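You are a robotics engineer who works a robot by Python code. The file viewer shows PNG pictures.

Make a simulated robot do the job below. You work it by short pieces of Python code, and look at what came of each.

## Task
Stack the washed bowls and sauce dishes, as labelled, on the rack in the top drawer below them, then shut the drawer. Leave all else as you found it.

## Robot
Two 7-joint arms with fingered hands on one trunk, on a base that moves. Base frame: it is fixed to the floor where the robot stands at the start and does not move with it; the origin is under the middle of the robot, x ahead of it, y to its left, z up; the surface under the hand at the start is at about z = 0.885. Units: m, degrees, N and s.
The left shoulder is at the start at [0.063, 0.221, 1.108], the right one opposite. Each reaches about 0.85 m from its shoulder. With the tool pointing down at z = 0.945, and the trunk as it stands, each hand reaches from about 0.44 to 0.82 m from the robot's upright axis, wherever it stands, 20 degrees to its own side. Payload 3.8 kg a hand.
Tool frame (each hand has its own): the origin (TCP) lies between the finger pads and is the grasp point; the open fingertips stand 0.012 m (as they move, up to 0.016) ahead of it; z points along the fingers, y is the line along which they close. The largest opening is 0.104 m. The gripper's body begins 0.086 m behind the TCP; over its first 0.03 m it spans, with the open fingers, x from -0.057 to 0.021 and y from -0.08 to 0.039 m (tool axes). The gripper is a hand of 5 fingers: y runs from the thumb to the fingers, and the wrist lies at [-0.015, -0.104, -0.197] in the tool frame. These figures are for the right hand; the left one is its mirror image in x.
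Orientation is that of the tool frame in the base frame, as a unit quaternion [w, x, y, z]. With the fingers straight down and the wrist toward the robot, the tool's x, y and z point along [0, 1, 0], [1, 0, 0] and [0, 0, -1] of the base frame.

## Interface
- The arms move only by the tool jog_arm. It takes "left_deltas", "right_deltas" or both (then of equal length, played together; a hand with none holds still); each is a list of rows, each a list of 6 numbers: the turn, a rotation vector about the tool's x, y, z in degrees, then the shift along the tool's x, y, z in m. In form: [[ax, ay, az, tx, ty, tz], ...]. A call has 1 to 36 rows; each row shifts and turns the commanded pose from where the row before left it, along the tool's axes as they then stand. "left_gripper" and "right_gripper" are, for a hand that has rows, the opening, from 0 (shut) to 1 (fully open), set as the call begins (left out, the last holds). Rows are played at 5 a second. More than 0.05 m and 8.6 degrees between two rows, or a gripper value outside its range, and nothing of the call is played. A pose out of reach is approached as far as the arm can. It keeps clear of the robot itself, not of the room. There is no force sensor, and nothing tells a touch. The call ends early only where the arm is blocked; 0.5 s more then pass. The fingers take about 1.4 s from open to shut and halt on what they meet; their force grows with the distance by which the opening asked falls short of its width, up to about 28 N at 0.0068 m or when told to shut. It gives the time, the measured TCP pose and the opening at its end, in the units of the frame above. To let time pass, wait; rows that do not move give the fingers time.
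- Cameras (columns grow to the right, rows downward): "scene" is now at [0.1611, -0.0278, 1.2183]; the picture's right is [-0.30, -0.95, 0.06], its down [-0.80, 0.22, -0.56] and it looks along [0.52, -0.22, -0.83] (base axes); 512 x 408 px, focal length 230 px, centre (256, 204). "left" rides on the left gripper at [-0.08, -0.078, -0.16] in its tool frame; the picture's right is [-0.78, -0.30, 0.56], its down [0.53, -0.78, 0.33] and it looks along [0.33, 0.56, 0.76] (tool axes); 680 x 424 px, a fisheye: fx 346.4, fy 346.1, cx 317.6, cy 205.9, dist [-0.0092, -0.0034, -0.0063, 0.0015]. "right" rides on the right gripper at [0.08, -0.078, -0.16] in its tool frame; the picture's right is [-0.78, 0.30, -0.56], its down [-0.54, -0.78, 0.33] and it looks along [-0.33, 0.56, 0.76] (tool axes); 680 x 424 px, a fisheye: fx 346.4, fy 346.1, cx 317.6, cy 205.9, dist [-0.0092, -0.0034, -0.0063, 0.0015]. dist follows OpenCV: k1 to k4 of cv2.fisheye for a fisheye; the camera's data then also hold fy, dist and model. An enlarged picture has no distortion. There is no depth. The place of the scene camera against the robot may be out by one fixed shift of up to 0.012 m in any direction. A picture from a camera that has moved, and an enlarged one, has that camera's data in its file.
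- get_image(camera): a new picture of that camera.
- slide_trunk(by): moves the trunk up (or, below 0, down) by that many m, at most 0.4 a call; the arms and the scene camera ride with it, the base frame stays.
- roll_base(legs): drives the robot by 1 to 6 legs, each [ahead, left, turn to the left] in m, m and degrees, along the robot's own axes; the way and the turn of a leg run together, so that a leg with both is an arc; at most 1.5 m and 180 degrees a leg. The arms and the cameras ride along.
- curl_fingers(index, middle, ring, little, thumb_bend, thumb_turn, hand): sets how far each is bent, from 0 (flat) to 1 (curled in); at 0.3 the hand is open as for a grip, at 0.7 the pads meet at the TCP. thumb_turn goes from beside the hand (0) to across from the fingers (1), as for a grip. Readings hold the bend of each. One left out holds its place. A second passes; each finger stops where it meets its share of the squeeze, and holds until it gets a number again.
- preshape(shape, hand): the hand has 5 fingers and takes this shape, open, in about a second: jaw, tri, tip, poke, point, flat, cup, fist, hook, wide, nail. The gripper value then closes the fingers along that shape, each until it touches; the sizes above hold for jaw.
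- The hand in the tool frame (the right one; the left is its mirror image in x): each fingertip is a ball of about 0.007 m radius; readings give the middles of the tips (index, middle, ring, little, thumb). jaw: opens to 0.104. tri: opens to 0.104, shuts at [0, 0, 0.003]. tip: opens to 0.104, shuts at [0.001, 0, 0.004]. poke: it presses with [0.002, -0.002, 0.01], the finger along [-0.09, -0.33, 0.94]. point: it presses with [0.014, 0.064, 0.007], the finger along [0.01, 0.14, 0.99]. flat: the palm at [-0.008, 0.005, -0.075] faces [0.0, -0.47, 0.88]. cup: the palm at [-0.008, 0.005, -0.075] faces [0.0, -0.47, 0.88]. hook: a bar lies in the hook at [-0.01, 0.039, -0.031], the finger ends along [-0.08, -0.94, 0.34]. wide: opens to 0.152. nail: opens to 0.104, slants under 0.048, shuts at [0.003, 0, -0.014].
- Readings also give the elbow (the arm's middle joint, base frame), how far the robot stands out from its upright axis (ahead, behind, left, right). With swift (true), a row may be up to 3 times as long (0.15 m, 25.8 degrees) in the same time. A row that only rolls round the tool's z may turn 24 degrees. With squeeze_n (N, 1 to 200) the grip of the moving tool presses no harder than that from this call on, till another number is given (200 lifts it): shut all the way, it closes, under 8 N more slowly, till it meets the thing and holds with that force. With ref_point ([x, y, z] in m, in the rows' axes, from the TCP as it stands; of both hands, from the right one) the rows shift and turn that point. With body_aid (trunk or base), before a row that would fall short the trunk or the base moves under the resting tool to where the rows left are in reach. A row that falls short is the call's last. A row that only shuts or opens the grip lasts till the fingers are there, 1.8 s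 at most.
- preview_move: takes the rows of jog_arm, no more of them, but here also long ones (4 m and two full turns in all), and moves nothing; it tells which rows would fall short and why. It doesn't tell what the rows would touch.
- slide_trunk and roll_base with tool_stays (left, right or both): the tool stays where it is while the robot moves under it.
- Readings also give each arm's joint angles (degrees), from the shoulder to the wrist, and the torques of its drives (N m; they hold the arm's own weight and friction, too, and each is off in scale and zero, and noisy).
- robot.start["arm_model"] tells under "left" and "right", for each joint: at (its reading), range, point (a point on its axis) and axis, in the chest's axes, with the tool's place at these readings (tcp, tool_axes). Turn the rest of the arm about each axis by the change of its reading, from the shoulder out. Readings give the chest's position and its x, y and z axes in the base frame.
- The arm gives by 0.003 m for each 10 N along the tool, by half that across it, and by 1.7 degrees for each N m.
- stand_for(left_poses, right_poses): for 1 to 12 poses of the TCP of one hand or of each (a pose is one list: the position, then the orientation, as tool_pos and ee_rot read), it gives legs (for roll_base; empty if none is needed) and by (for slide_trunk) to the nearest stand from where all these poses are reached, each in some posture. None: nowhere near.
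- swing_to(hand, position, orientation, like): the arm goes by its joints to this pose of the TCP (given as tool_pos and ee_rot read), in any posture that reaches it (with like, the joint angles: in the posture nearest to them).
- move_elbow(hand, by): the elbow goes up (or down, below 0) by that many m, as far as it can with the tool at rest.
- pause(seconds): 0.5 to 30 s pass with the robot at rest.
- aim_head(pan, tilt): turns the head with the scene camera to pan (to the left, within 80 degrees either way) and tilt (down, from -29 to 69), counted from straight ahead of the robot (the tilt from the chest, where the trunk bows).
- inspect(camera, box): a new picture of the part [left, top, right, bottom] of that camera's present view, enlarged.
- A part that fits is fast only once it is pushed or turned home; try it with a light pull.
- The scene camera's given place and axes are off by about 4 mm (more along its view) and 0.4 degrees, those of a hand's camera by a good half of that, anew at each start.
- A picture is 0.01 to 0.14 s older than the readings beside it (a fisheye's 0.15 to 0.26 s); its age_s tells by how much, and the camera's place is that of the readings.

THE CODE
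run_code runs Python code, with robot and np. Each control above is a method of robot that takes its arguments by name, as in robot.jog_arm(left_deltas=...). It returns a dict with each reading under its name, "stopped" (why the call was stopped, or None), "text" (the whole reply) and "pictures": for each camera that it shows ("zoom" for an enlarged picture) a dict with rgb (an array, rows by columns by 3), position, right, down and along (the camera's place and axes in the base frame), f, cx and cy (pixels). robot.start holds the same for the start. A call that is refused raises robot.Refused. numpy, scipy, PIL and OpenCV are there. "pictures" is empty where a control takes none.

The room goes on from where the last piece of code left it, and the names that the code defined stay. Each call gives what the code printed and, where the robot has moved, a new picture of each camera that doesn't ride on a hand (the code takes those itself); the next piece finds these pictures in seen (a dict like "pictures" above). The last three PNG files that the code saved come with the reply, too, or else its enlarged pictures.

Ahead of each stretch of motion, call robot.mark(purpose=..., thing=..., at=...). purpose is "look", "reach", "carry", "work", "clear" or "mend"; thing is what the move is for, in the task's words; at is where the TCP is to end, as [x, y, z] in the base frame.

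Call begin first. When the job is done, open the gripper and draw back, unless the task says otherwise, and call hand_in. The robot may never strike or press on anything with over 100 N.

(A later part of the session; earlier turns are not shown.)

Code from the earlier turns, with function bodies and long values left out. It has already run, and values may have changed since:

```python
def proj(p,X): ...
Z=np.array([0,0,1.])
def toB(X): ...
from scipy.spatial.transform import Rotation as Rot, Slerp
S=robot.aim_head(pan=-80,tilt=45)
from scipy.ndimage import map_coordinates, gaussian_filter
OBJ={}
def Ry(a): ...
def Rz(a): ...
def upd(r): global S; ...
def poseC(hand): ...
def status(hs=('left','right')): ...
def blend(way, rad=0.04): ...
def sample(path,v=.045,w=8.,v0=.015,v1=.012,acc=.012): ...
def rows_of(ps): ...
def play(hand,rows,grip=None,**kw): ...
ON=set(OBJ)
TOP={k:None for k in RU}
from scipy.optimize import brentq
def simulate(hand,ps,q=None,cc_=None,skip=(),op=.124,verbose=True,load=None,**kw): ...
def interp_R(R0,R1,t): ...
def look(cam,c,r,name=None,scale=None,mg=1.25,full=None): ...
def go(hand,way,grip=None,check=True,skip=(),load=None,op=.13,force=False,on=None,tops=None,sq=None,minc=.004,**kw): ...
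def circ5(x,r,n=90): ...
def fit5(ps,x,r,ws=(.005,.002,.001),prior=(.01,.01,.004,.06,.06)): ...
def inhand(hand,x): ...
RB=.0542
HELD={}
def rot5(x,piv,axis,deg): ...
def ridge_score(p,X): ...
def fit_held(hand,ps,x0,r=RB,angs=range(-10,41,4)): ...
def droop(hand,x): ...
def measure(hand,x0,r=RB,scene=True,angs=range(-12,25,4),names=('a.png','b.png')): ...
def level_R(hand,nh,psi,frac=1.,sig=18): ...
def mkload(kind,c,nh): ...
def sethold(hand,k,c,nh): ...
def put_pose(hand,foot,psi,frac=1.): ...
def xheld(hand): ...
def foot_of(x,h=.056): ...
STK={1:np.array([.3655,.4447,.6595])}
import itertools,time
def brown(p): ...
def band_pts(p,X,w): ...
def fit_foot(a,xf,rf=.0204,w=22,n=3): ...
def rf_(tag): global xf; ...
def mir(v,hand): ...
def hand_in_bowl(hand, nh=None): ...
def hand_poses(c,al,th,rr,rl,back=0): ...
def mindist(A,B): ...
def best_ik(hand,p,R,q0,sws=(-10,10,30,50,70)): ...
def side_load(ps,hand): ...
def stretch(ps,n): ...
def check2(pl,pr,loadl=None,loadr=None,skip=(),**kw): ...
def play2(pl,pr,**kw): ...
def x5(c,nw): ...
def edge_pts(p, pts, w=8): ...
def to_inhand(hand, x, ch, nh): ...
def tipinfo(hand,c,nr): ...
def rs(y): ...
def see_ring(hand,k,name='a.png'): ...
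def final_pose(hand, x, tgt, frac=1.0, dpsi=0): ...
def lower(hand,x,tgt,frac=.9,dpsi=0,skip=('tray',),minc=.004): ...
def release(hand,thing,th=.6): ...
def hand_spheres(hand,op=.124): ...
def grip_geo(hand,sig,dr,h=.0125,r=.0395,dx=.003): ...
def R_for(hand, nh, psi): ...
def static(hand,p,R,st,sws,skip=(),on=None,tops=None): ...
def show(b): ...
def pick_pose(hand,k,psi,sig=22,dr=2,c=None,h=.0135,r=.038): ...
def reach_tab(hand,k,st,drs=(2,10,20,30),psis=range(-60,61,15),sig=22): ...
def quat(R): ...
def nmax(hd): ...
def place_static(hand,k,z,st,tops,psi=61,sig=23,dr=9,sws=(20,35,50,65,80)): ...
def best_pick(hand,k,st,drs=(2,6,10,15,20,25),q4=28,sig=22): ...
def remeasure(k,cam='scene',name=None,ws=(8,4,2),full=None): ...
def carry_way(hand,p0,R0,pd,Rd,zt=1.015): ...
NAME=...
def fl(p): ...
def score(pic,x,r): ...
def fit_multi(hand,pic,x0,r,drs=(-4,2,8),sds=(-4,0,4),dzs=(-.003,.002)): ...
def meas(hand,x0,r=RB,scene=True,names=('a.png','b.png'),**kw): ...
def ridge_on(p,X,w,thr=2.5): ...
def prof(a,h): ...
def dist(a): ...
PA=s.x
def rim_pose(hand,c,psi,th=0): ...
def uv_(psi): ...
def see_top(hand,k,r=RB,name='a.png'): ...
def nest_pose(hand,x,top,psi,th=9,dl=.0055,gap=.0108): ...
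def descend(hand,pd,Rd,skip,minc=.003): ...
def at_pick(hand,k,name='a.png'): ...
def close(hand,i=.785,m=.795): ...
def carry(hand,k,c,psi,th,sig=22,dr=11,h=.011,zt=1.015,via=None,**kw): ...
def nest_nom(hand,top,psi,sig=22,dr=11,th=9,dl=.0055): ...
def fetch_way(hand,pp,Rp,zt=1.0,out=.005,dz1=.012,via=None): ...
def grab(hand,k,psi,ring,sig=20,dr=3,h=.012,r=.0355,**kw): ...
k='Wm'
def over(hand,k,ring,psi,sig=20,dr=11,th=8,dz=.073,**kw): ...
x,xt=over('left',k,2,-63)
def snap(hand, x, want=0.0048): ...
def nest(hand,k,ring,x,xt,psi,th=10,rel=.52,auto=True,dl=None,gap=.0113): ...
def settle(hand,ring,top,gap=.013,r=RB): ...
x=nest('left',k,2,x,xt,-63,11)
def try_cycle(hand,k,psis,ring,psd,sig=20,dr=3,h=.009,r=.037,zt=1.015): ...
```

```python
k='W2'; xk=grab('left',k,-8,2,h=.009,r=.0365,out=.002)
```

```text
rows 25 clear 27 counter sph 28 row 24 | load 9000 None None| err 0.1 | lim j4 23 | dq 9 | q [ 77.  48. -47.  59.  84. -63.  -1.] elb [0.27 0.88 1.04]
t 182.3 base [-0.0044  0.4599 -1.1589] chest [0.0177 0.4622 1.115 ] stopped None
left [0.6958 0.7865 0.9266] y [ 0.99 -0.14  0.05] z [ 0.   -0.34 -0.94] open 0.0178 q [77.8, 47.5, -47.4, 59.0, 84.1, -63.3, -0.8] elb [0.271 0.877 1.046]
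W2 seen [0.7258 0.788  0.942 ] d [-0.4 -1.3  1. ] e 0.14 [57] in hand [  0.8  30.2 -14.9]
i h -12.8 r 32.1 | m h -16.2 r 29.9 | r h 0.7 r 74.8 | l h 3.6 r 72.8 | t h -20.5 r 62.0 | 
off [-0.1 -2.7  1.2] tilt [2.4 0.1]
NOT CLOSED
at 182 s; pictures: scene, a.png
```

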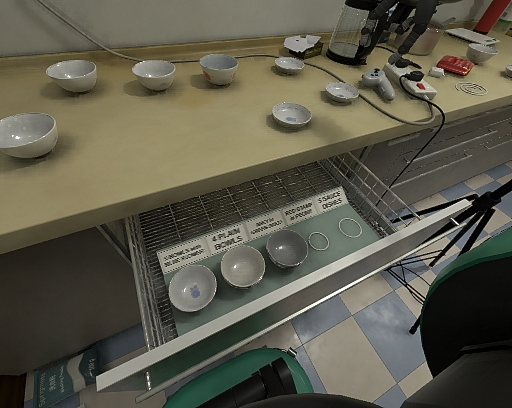

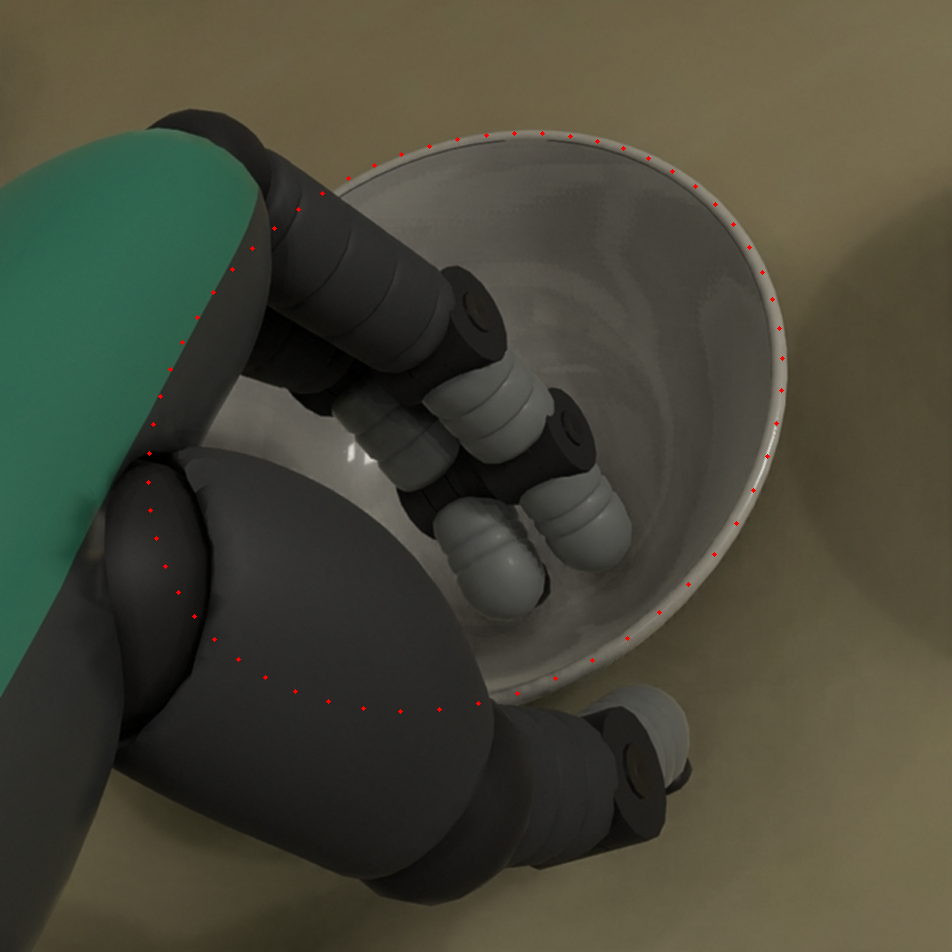

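```python
play('left',[[0,0,0,.0007,-.002,.0017]]); close('left')
if S['left_bend'][1]>=.75 and S['left_bend'][4]<.73: x,xt=over('left',k,2,-63,dr=13,th=10)
```

```text
184.1 [0.74, 0.76, 0.0, 0.01, 0.69, 1.0] [[-3.3, 0.3, -2.4], [10.2, -1.6, -9.1], [0.2, -11.8, 4.2]]
  rows 24 clear 45 counter sph 38 row 18 | load 12 s2 23| err 0.1 | lim j4 22 | dq 9 | q [ 58.  29. -80. 108.  60. -47.  17.] elb [0.27 0.79 0.93]
t 189.8 base [-0.0044  0.4599 -1.1589] chest [0.0177 0.4627 1.1164] stopped None
left [0.3365 0.339  0.7342] y [ 0.45 -0.89  0.04] z [-0.3  -0.19 -0.94] open 0.0 q [57.8, 28.2, -80.1, 107.7, 60.2, -47.4, 17.4] elb [0.267 0.789 0.928]
droop 12.6 side -2.7 score 12 rim [0.3659 0.308  0.7415] tilt [12.5  3.3] in hand [ 9.3 41.2 -9.8] [-0.384  0.253 -0.888] e 0.06 [14]
i h -12.1 r 41.1 | m h -11.8 r 41.1 | r h 17.8 r 59.8 | l h 16.2 r 60.1 | t h -22.3 r 50.9 | 
  scene droop 12.1 side 0.4 rim [0.3679 0.3093 0.7414] tilt [10.6  5.9] in hand [ 11.6  40.9 -10.5] [-0.333  0.244 -0.911] e 0.17 [31]
top of 2 [0.3618 0.3182 0.6769] was [0.3614 0.3162 0.6725] e 0.10 [43]
at 190 s; pictures: scene, a.png, b.png, c.png
```

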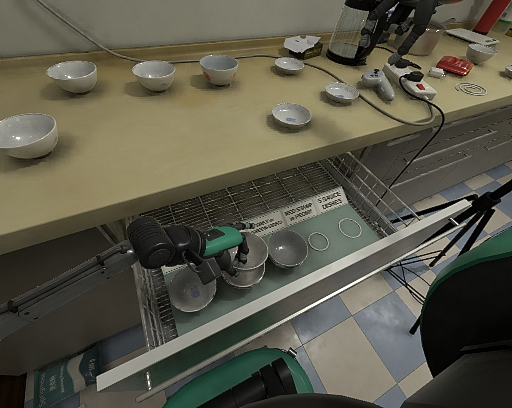

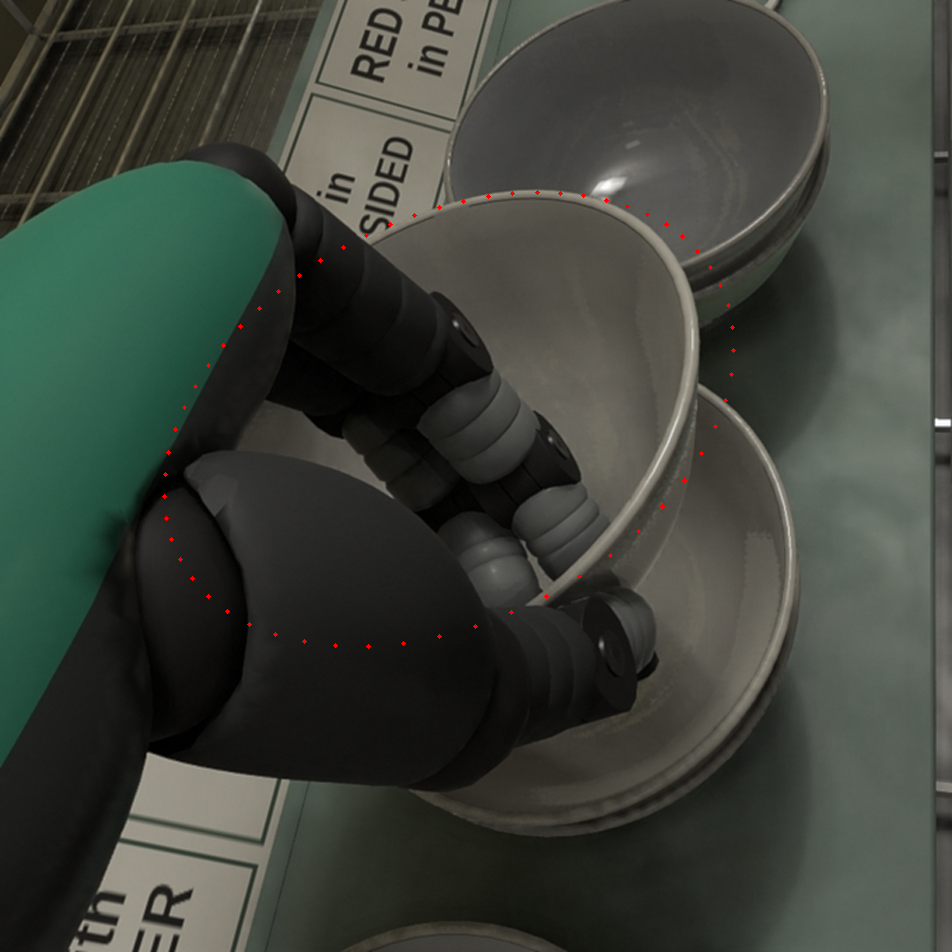

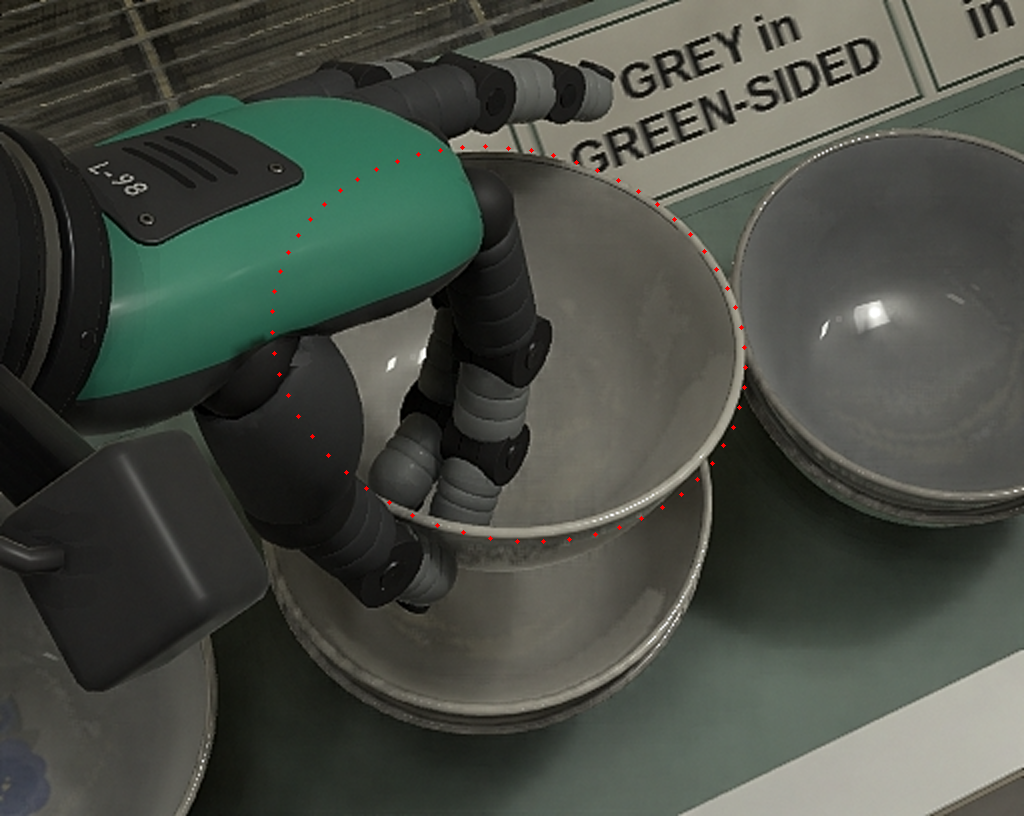

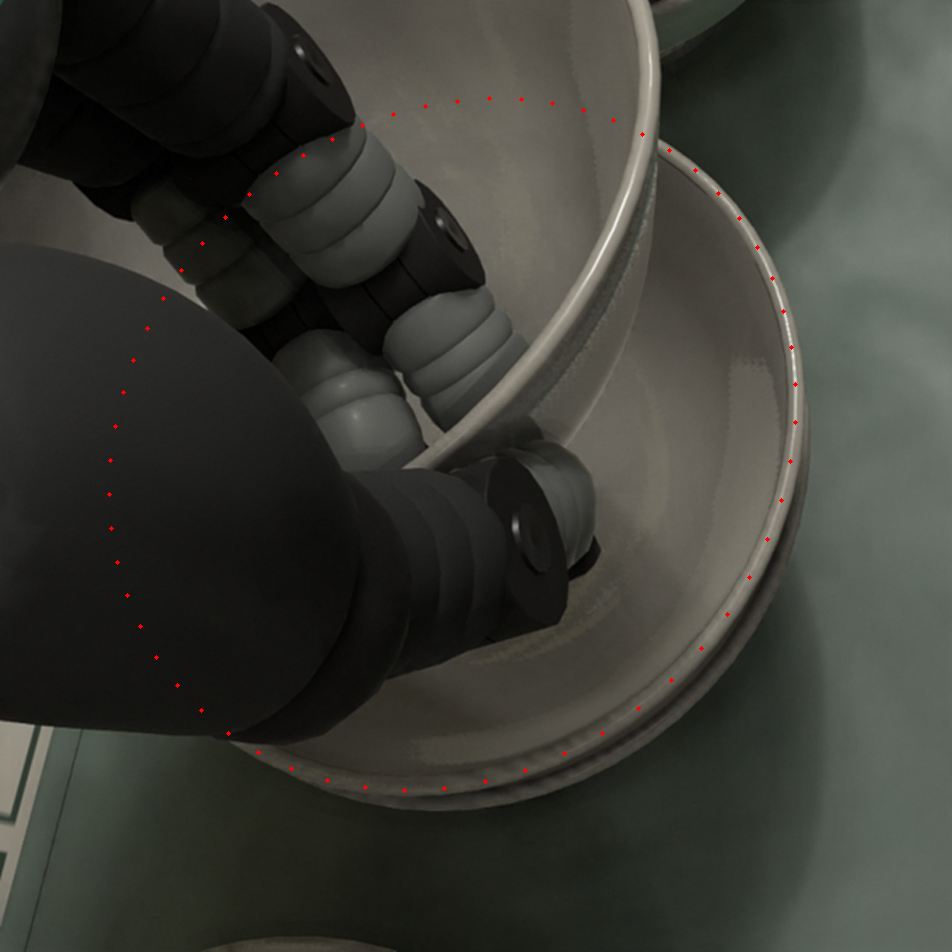

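```python
def fit_multi(hand,pic,x0,r,drs=(-4,2,8),sds=(-4,0,4),dzs=(-.003,.002),yws=(-7,0,7)):
    p,R=poseC(hand); piv=p+R@np.array([0,-.006,-.005]); d=x0[:3]-piv; nr=Rot.from_rotvec([x0[3],x0[4],0]).apply(Z); ax=np.cross(nr,d)
    s_=pic['f']/np.linalg.norm(toB(x0[:3])-pic['position']); c=[]
    ridge_on(pic,circ5(x0,r),2); g=pic['_g']
    if '_r' not in pic:
        rr=gaussian_filter(g,.0005*s_)-gaussian_filter(g,.002*s_); pic['_r']=gaussian_filter(np.clip(rr,0,8),.0009*s_)
    def quick(x): uv=proj(pic,circ5(x,r,72)); return map_coordinates(pic['_r'],[uv[:,1]-.5,uv[:,0]-.5],order=1).sum()
    for a in np.arange(min(drs)-2,max(drs)+7,2.):
        for sd in np.arange(min(sds)-3,max(sds)+3.1,2.5):
            for yw in np.arange(min(yws)-3,max(yws)+3.1,2.5):
                xx=rot5(rot5(rot5(x0,piv,ax,a),piv,d-nr*(d@nr),sd),piv,nr,yw)
                for dz in (-.004,-.002,0,.002,.004):
                    y=xx.copy(); y[2]+=dz; c.append((quick(y),y))
    c.sort(key=lambda t:-t[0]); res=[]
    for _,xx in c[:8]:
        try: x,e,n=fit5([pic],xx,r,ws=(.0025,.0012),prior=(.005,.005,.005,.1,.1))
        except Exception: continue
        res.append((score(pic,x,r),x))
    res.sort(key=lambda t:-t[0]); x,e,n=fit5([pic],res[0][1],r,ws=(.001,.0008),prior=(.005,.005,.005,.1,.1)); return x,e,n,res[0][0]
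t0=time.time(); x=meas('left',xheld('left'),drs=(-5,5),sds=(-3,3)); print(time.time()-t0, S['left_fingertips'])
```

```text
droop 12.7 side 5.2 score 37 rim [0.3695 0.3161 0.7466] tilt [ 9.  10.4] in hand [ 13.9  35.9 -17.2] [-0.254  0.254 -0.933] e 0.04 [42]
i h -18.6 r 37.5 | m h -16.1 r 35.0 | r h 17.3 r 62.1 | l h 18.8 r 56.5 | t h -28.6 r 45.8 | 
  scene droop 11.8 side 4.8 rim [0.3672 0.3124 0.7475] tilt [8.4 9.7] in hand [ 10.1  38.  -16.5] [-0.261  0.239 -0.935] e 0.10 [54]
6.985465049743652 [[-0.0037, 0.0011, -0.0019], [0.0102, -0.0016, -0.0091], [0.0334, 0.0969, -0.0244], [0.053, 0.0762, -0.0369], [0.0002, -0.0118, 0.0042]]
at 190 s; pictures: a.png, b.png
```

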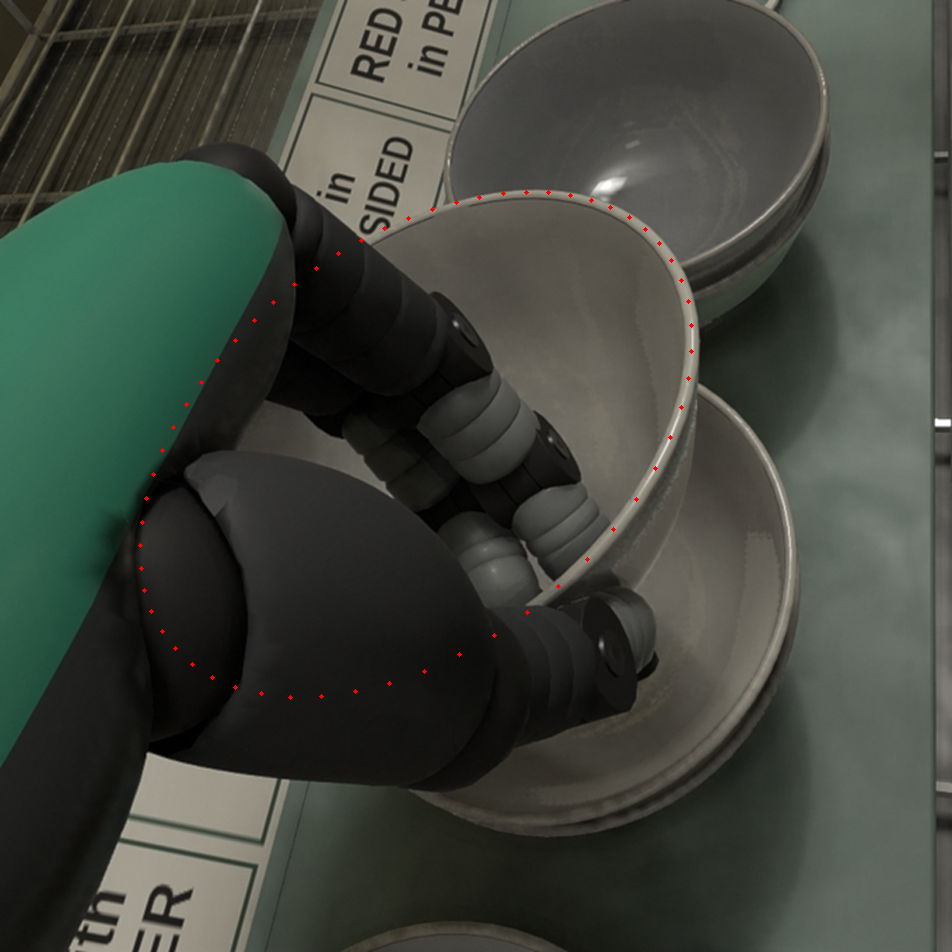

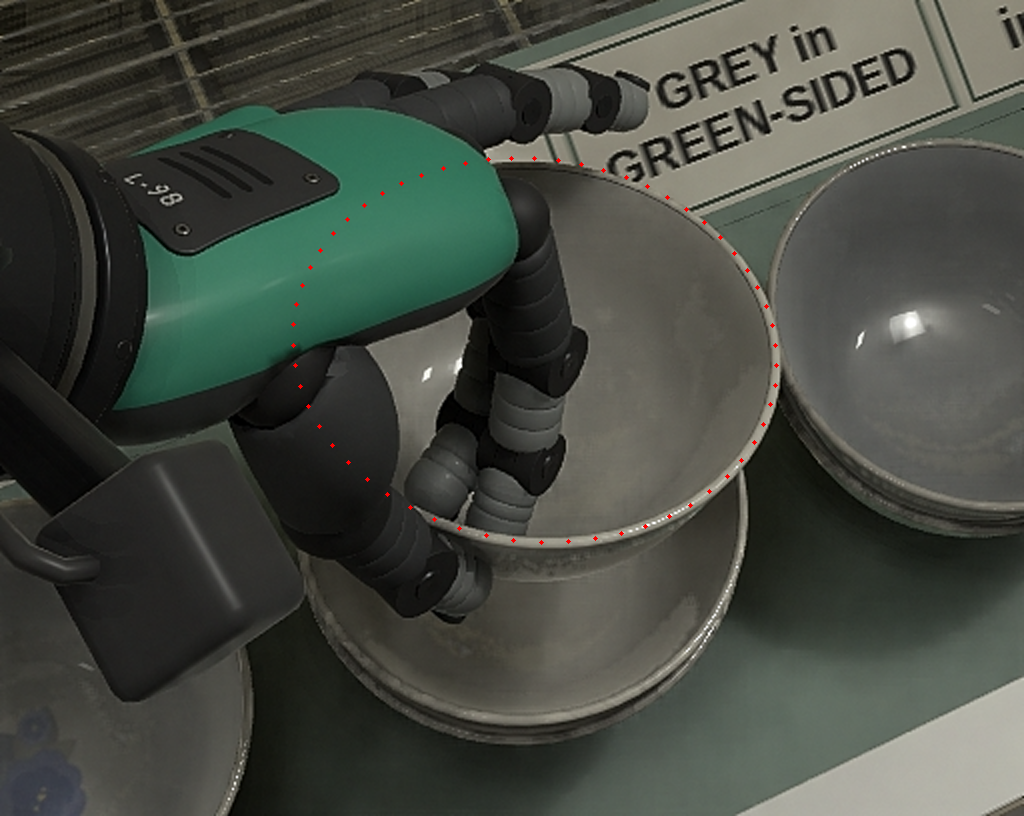

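```python
STK[2][2]=.674
x=nest('left',k,2,x,xt,-64,11,rel=.5)
```

```text
snap 4.0 i h -16.1 r 40.5 | m h -13.6 r 38.0 | r h 19.8 r 59.0 | l h 21.3 r 53.8 | t h -26.1 r 48.9 | 
rim will be 28.4 above
far shift 6.8
  rows 4 clear 26 panel sph 17 row 3 | load 9000 None None| err 0.1 | lim j4 36 | dq 5 | q [ 54.  27. -83. 105.  50. -43.  18.] elb [0.25 0.79 0.91]
asked [0.3312 0.3365 0.6902] is [0.3311 0.3383 0.6895] [8.34, -2.84, 6.3, 3.47, -0.11, 1.46, -0.08] [0.73, 0.76, 0.0, 0.01, 0.7, 1.0]
192.3 [0.73, 0.74, 0.0, 0.01, 0.49, 1.0] [[-6.0, 0.0, -1.0], [10.0, -1.0, -4.0], [0.0, -34.0, 3.0]] [0.3315 0.3381 0.6901]
droop 1.7 side 1.3 score 41 rim [0.3618 0.315  0.6866] tilt [1.  1.9] in hand [17.8 33.8  1.2] [-0.24   0.099 -0.966] e 0.04 [45]
i h 4.2 r 40.8 | m h 3.2 r 35.8 | r h 27.2 r 64.4 | l h 32.5 r 58.6 | t h -4.2 r 70.2 | 
  scene droop 1.1 side 1.2 rim [0.3608 0.315  0.6866] tilt [0.4 1.5] in hand [17.  33.4  1.4] [-0.243  0.088 -0.966] e 0.08 [53]
at 192 s; pictures: scene, a.png, b.png
```

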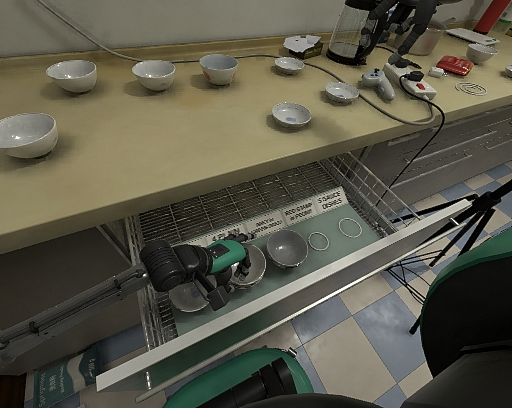

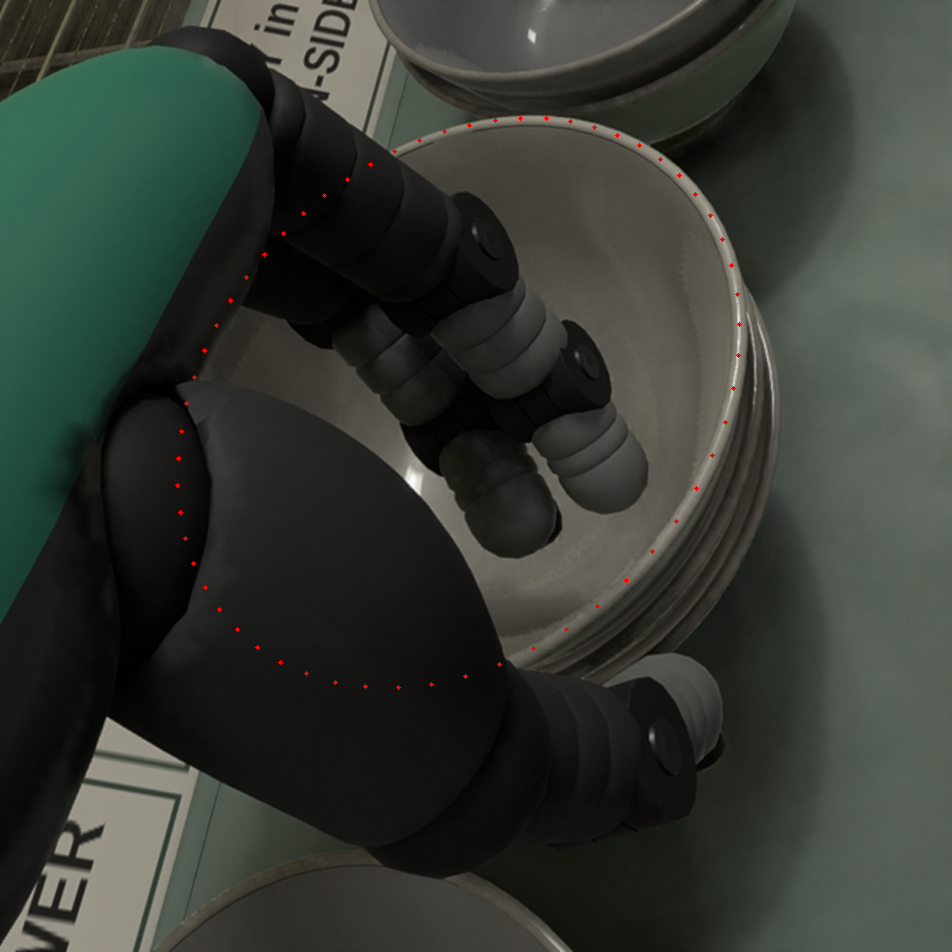

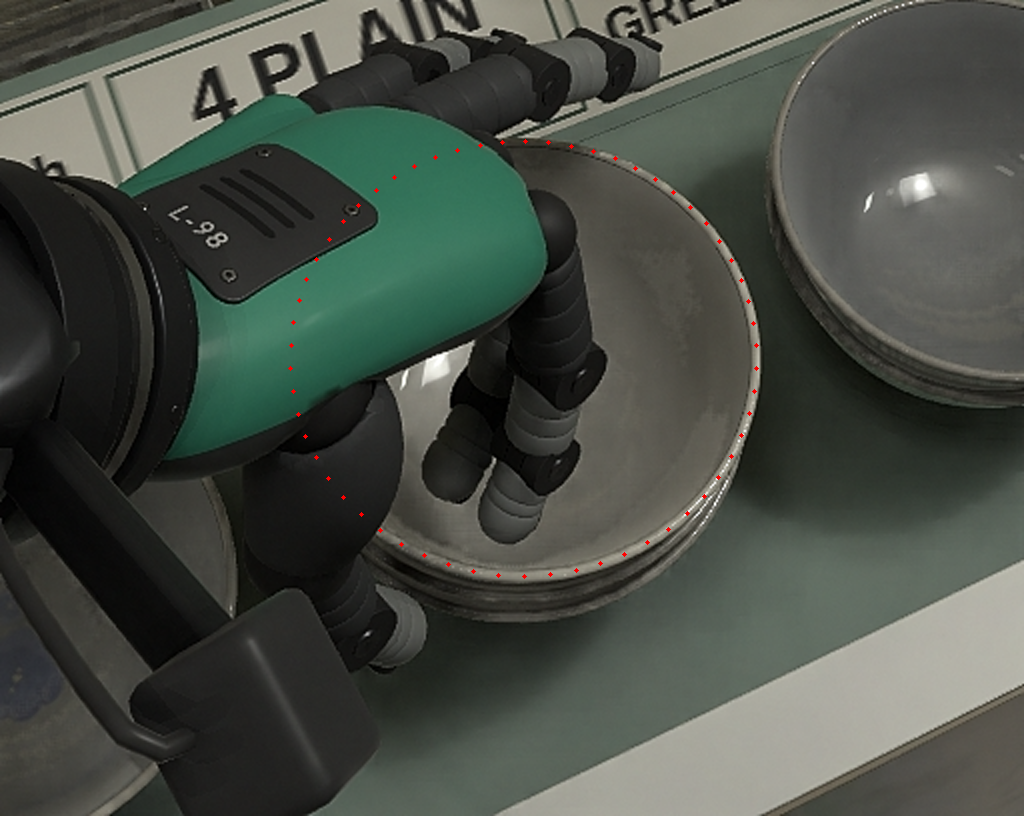

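```python
STK[2]=np.array([.3613,.315,.6866]); TOP[2]=.6866
try_cycle('left','L1',(5,15,25),2,-63)
```

```text
L1 5 fetch  rows 24 clear 50 s2 sph 28 row 0 | load 9000 None None| err 0.1 | lim j4 10 | dq 9 | q [ 53.  91. -45.  80. 117. -50.  -8.] elb [0.09 0.97 1.11]
       carry  rows 27 clear 40 s1 sph 28 row 26 | load 9000 None None| err 0.0 | lim j4 13 | dq 8 | q [ 55.  27. -80. 103.  59. -44.  14.] elb [0.26 0.79 0.92]
L1 15 fetch  rows 24 clear 49 s2 sph 28 row 0 | load 9000 None None| err 0.0 | lim j4 8 | dq 9 | q [ 53.  95. -48.  88. 107. -42.  10.] elb [0.08 0.98 1.13]
       carry  rows 27 clear 40 s1 sph 28 row 26 | load 9000 None None| err 0.0 | lim j4 12 | dq 8 | q [ 54.  27. -80. 103.  59. -45.  13.] elb [0.26 0.79 0.91]
L1 25 fetch  rows 24 clear 49 s2 sph 28 row 0 | load 9000 None None| err 0.1 | lim j4 7 | dq 9 | q [ 53.  97. -48.  95.  93. -40.  33.] elb [0.07 0.98 1.13]
       carry  rows 27 clear 40 s1 sph 28 row 26 | load 9000 None None| err 0.0 | lim j4 10 | dq 8 | q [ 54.  27. -80. 103.  59. -45.  13.] elb [0.26 0.79 0.91]
at 192 s; pictures: none, as the robot has not moved
```

```python
def close(hand,i=.785,m=.795,two=True):
    if two:
        upd(robot.curl_fingers(hand=hand,index=i,middle=m)); print(S['time'],S[hand+'_bend'],np.round(np.array(S[hand+'_fingertips'])[[0,1,4]]*1000,1).tolist())
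        upd(robot.curl_fingers(hand=hand,thumb_bend=.8))
    else: upd(robot.curl_fingers(hand=hand,index=i,middle=m,thumb_bend=.8))
    print(S['time'],S[hand+'_bend'],np.round(np.array(S[hand+'_fingertips'])[[0,1,4]]*1000,1).tolist())
def grab(hand,k,psi,ring,sig=20,dr=3,h=.0105,r=.035,two=True,**kw):
    pp,Rp=pick_pose(hand,k,psi,sig,dr,h=h,r=r); want=Rp.T@(OBJ[k][:3]-pp)
    robot.mark(purpose='reach',thing=NAME[k],at=fl(pp))
    if not go(hand,fetch_way(hand,pp,Rp,**kw),skip=(k,'tray','s%d'%ring),v1=.006,minc=.002): return None
    status([hand]); xk=at_pick(hand,k); c,nr=inhand(hand,xk); d=c-want; print('off',(d*1000).round(1),'tilt',np.degrees(xk[3:]).round(1))
    if abs(d[1])<.0035 and abs(d[0])<.006 and abs(d[2])<.003 and np.degrees(np.hypot(*xk[3:]))<3: close(hand,two=two)
    else: print('NOT CLOSED')
    return xk
k='L1'; xk=grab('left',k,10,2,out=.001)
```

```text
rows 27 clear 26 counter sph 28 row 26 | load 9000 None None| err 0.1 | lim j4 9 | dq 9 | q [ 53.  93. -46.  84. 113. -46.   0.] elb [0.09 0.98 1.12]
t 198.2 base [-0.0044  0.4599 -1.1589] chest [0.0191 0.462  1.1141] stopped None
left [0.537  0.9839 0.9221] y [0.98 0.17 0.05] z [ 0.11 -0.33 -0.94] open 0.0189 q [50.7, 92.3, -43.3, 83.2, 111.8, -46.4, 0.4] elb [0.091 0.97  1.116]
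L1 seen [0.5642 0.996  0.939 ] d [ 1.9 -0.5 -2. ] e 0.06 [58] in hand [  1.7  29.8 -16.9]
i h -13.6 r 31.7 | m h -16.3 r 30.3 | r h -1.8 r 74.6 | l h 2.5 r 72.0 | t h -20.4 r 63.1 | 
off [ 1.3 -1.7  0.6] tilt [ 0.5 -1. ]
199.1 [0.78, 0.79, 0.0, 0.01, 0.49, 1.0] [[-4.8, -9.1, -8.7], [9.7, -9.2, -13.7], [0.7, -33.5, 2.9]]
200.4 [0.77, 0.78, 0.0, 0.01, 0.67, 1.0] [[-4.7, -7.4, -8.5], [10.0, -6.5, -11.9], [1.2, -17.8, 5.0]]
at 200 s; pictures: scene, a.png
```

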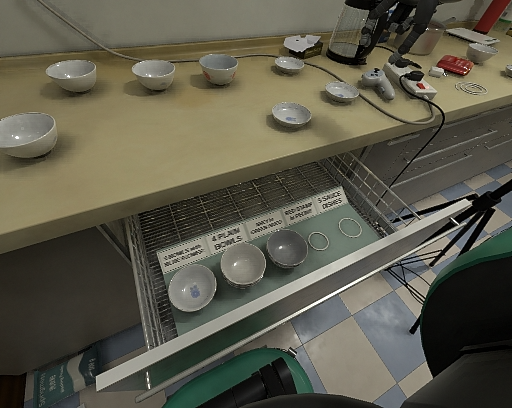

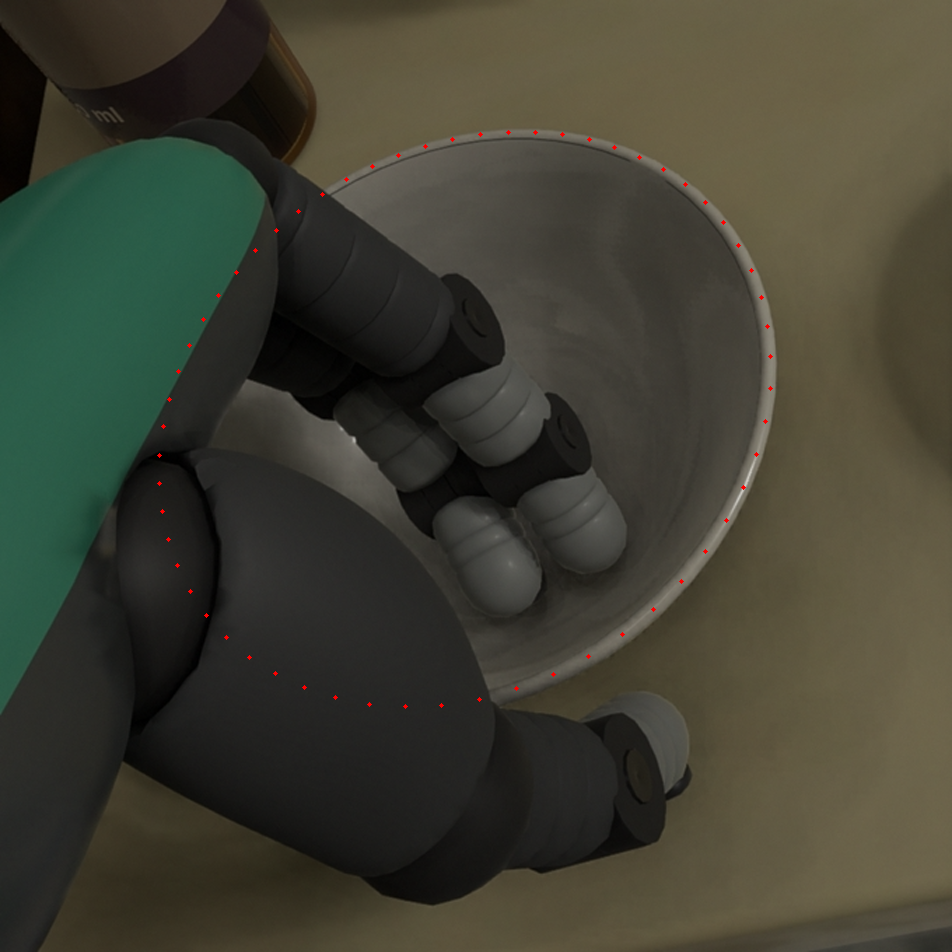

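```python
look('scene',STK[2][:3]-[0,0,.02],.056,'d.png',mg=1.3)
x=meas('left',np.r_[xk[:2]+uv_(10)[:2]*.003,.941,0,0],drs=(-6,0),sds=(-2,2),scene=False,names=('e.png',))
c,nr=inhand('left',x)
if max((np.array(S['left_fingertips'][:2])-c)@nr)<-.004: x,xt=over('left',k,2,-63,dr=7,th=8,h=.008)
```

```text
droop -1.2 side 0.6 score 45 rim [0.5725 0.9972 0.9364] tilt [-0.4 -1.2] in hand [  4.4  37.1 -11.1] [-0.329  0.035 -0.944] e 0.09 [52]
i h -1.0 r 45.5 | m h -2.6 r 43.9 | r h 5.1 r 67.6 | l h 9.7 r 66.8 | t h -16.0 r 55.0 |
at 200 s; pictures: d.png, e.png
```

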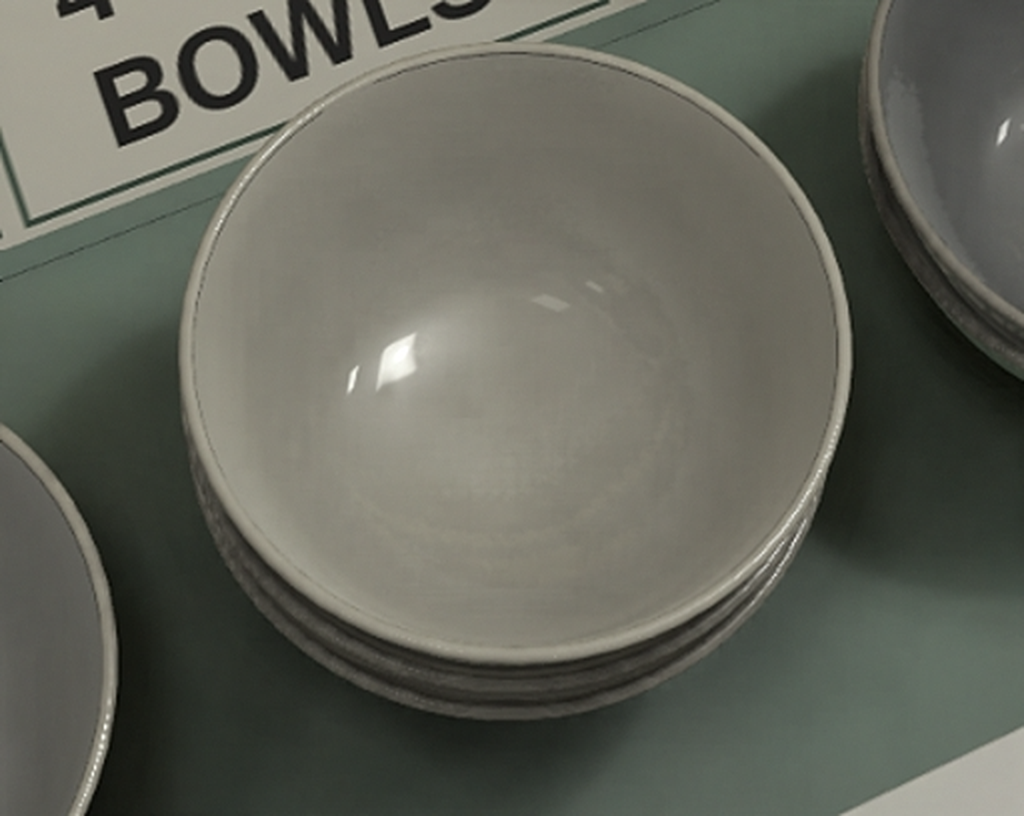

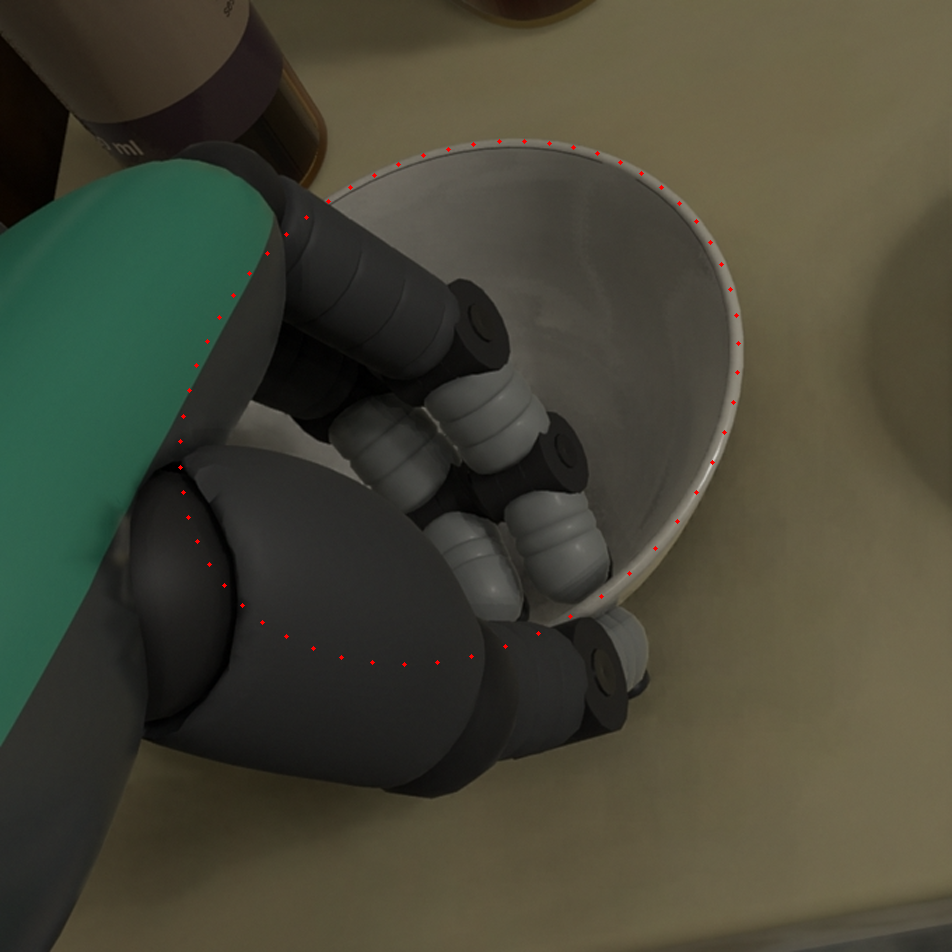

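```python
p0,R0=poseC('left'); print(p0)
robot.mark(purpose='carry',thing=NAME[k],at=fl(STK[2][:3]+[0,0,.016]))
play('left',rows_of([(p0+[0,0,d],R0) for d in (0,.007,.022,.04)]))
print(S['left_bend'],np.round(np.array(S['left_fingertips'])[[0,1,4]]*1000,1).tolist())
x=meas('left',x+[0,0,.041,0,0],drs=(-2,8),sds=(-2,2),scene=False); x=snap('left',x)
```

```text
[0.5378 0.9833 0.9254]
[0.77, 0.78, 0.0, 0.01, 0.68, 1.0] [[-5.7, -6.9, -6.5], [10.0, -7.0, -11.0], [1.2, -17.8, 5.0]]
droop 9.2 side 3.8 score 42 rim [0.5698 1.0002 0.9685] tilt [-5.4  8.4] in hand [11.2 36.2 -7.3] [-0.27   0.201 -0.942] e 0.05 [45]
i h -4.8 r 46.0 | m h -4.8 r 43.1 | r h 22.4 r 63.0 | l h 24.7 r 60.1 | t h -19.7 r 52.7 | 
snap 0.8 i h -4.2 r 46.6 | m h -4.2 r 43.7 | r h 22.9 r 62.4 | l h 25.3 r 59.6 | t h -19.1 r 53.3 |
at 201 s; pictures: scene, a.png
```

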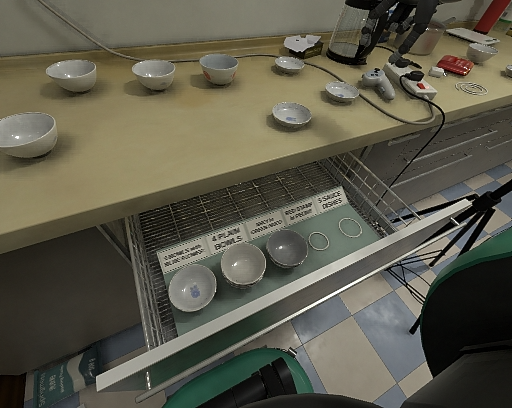

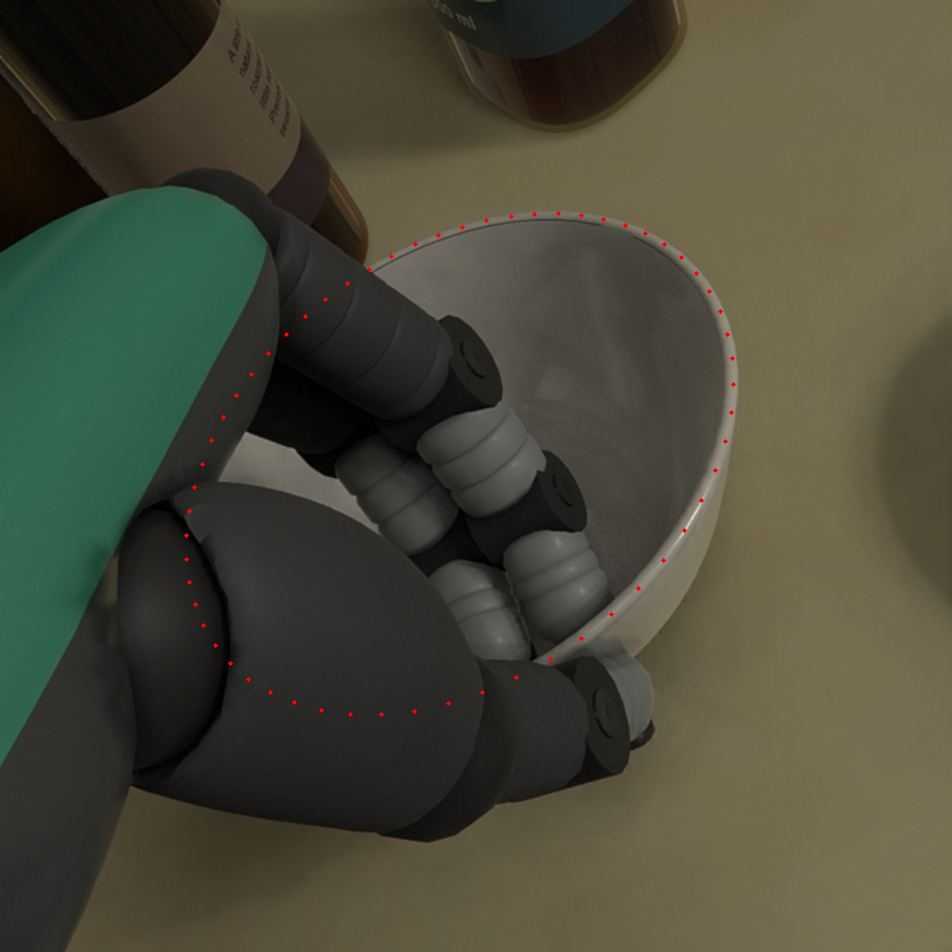

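```python
def carry(hand,k,c,psi,th,sig=22,dr=11,h=.011,zt=1.015,via=None,keep=False,**kw):
    ON.discard(k); p0,R0=poseC(hand)
    if not keep: ch,nh=grip_geo(hand,sig,dr,h,.040,.005); sethold(hand,k,ch,nh)
    nh=HELD[hand]['n']; pd,Rd=rim_pose(hand,c,psi,th)
    Rl=Rz(np.degrees(np.arctan2(*(R0@(np.array([0,1.,0])-nh*nh[1]))[[1,0]])))@Ry(th*.7)@R_for(hand,nh,0)
    way=([(p0+[0,0,.02],R0,.008)] if p0[2]<.95 else [])+([(np.r_[p0[:2],zt],interp_R(R0,Rl,.6),.045)] if p0[2]<zt-.015 else [])+(via or [])+[(np.r_[pd[:2],zt],interp_R(Rl,Rd,.93),.085),(np.r_[pd[:2],max(.83,pd[2]+.02)],Rd,.02),(pd,Rd)]
    ld=HELD[hand]['load']; ps=sample(blend([(p0,R0)]+way),v=.04,v1=.008,**kw); i0=next((i for i,a in enumerate(ps) if a[0][2]>p0[2]+.025),1) if p0[2]<.95 else 1
    q=simulate(hand,ps[:i0+1],verbose=False,skip=('counter',))
    q2,w,e,lw,Q=simulate(hand,ps[i0:],q=q[0],load=ld)
    if min(w[0],q[1][0])<.003 or max(e,q[2])>.002 or lw[0]<.005: print('NOT PLAYED',q[1]); return False
    return play(hand,rows_of(ps))
sethold('left',k,*inhand('left',x))
x,xt=over('left',k,2,-64,th=10,keep=True,dz=.07)
```

```text
rows 26 clear 48 counter sph 38 row 21 | load 9 s2 25| err 0.0 | lim j4 11 | dq 8 | q [ 58.  27. -78. 112.  55. -53.  20.] elb [0.27 0.79 0.93]
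t 207.3 base [-0.0044  0.4599 -1.1589] chest [0.0177 0.4601 1.1145] stopped None
left [0.3374 0.3413 0.75  ] y [ 0.43 -0.9   0.03] z [-0.23 -0.14 -0.96] open 0.0031 q [59.4, 28.0, -79.8, 111.5, 55.2, -51.8, 20.3] elb [0.273 0.791 0.933]
droop 12.0 side -5.3 score 39 rim [0.3626 0.312  0.757 ] tilt [13.2  0.4] in hand [ 8.2 37.5 -8.3] [-0.349  0.237 -0.907] e 0.04 [44]
i h -5.8 r 44.5 | m h -6.4 r 41.8 | r h 19.8 r 63.5 | l h 19.4 r 62.8 | t h -22.1 r 51.0 | 
  scene droop 13.8 side -5.9 rim [0.3556 0.315  0.7723] tilt [15.1  0.6] in hand [ -0.8  32.2 -21.9] [-0.357  0.268 -0.895] e 0.09 [54]
top of 2 [0.3631 0.3158 0.6867] was [0.3613 0.315  0.6866] e 0.08 [29]
at 207 s; pictures: scene, a.png, b.png, c.png
```

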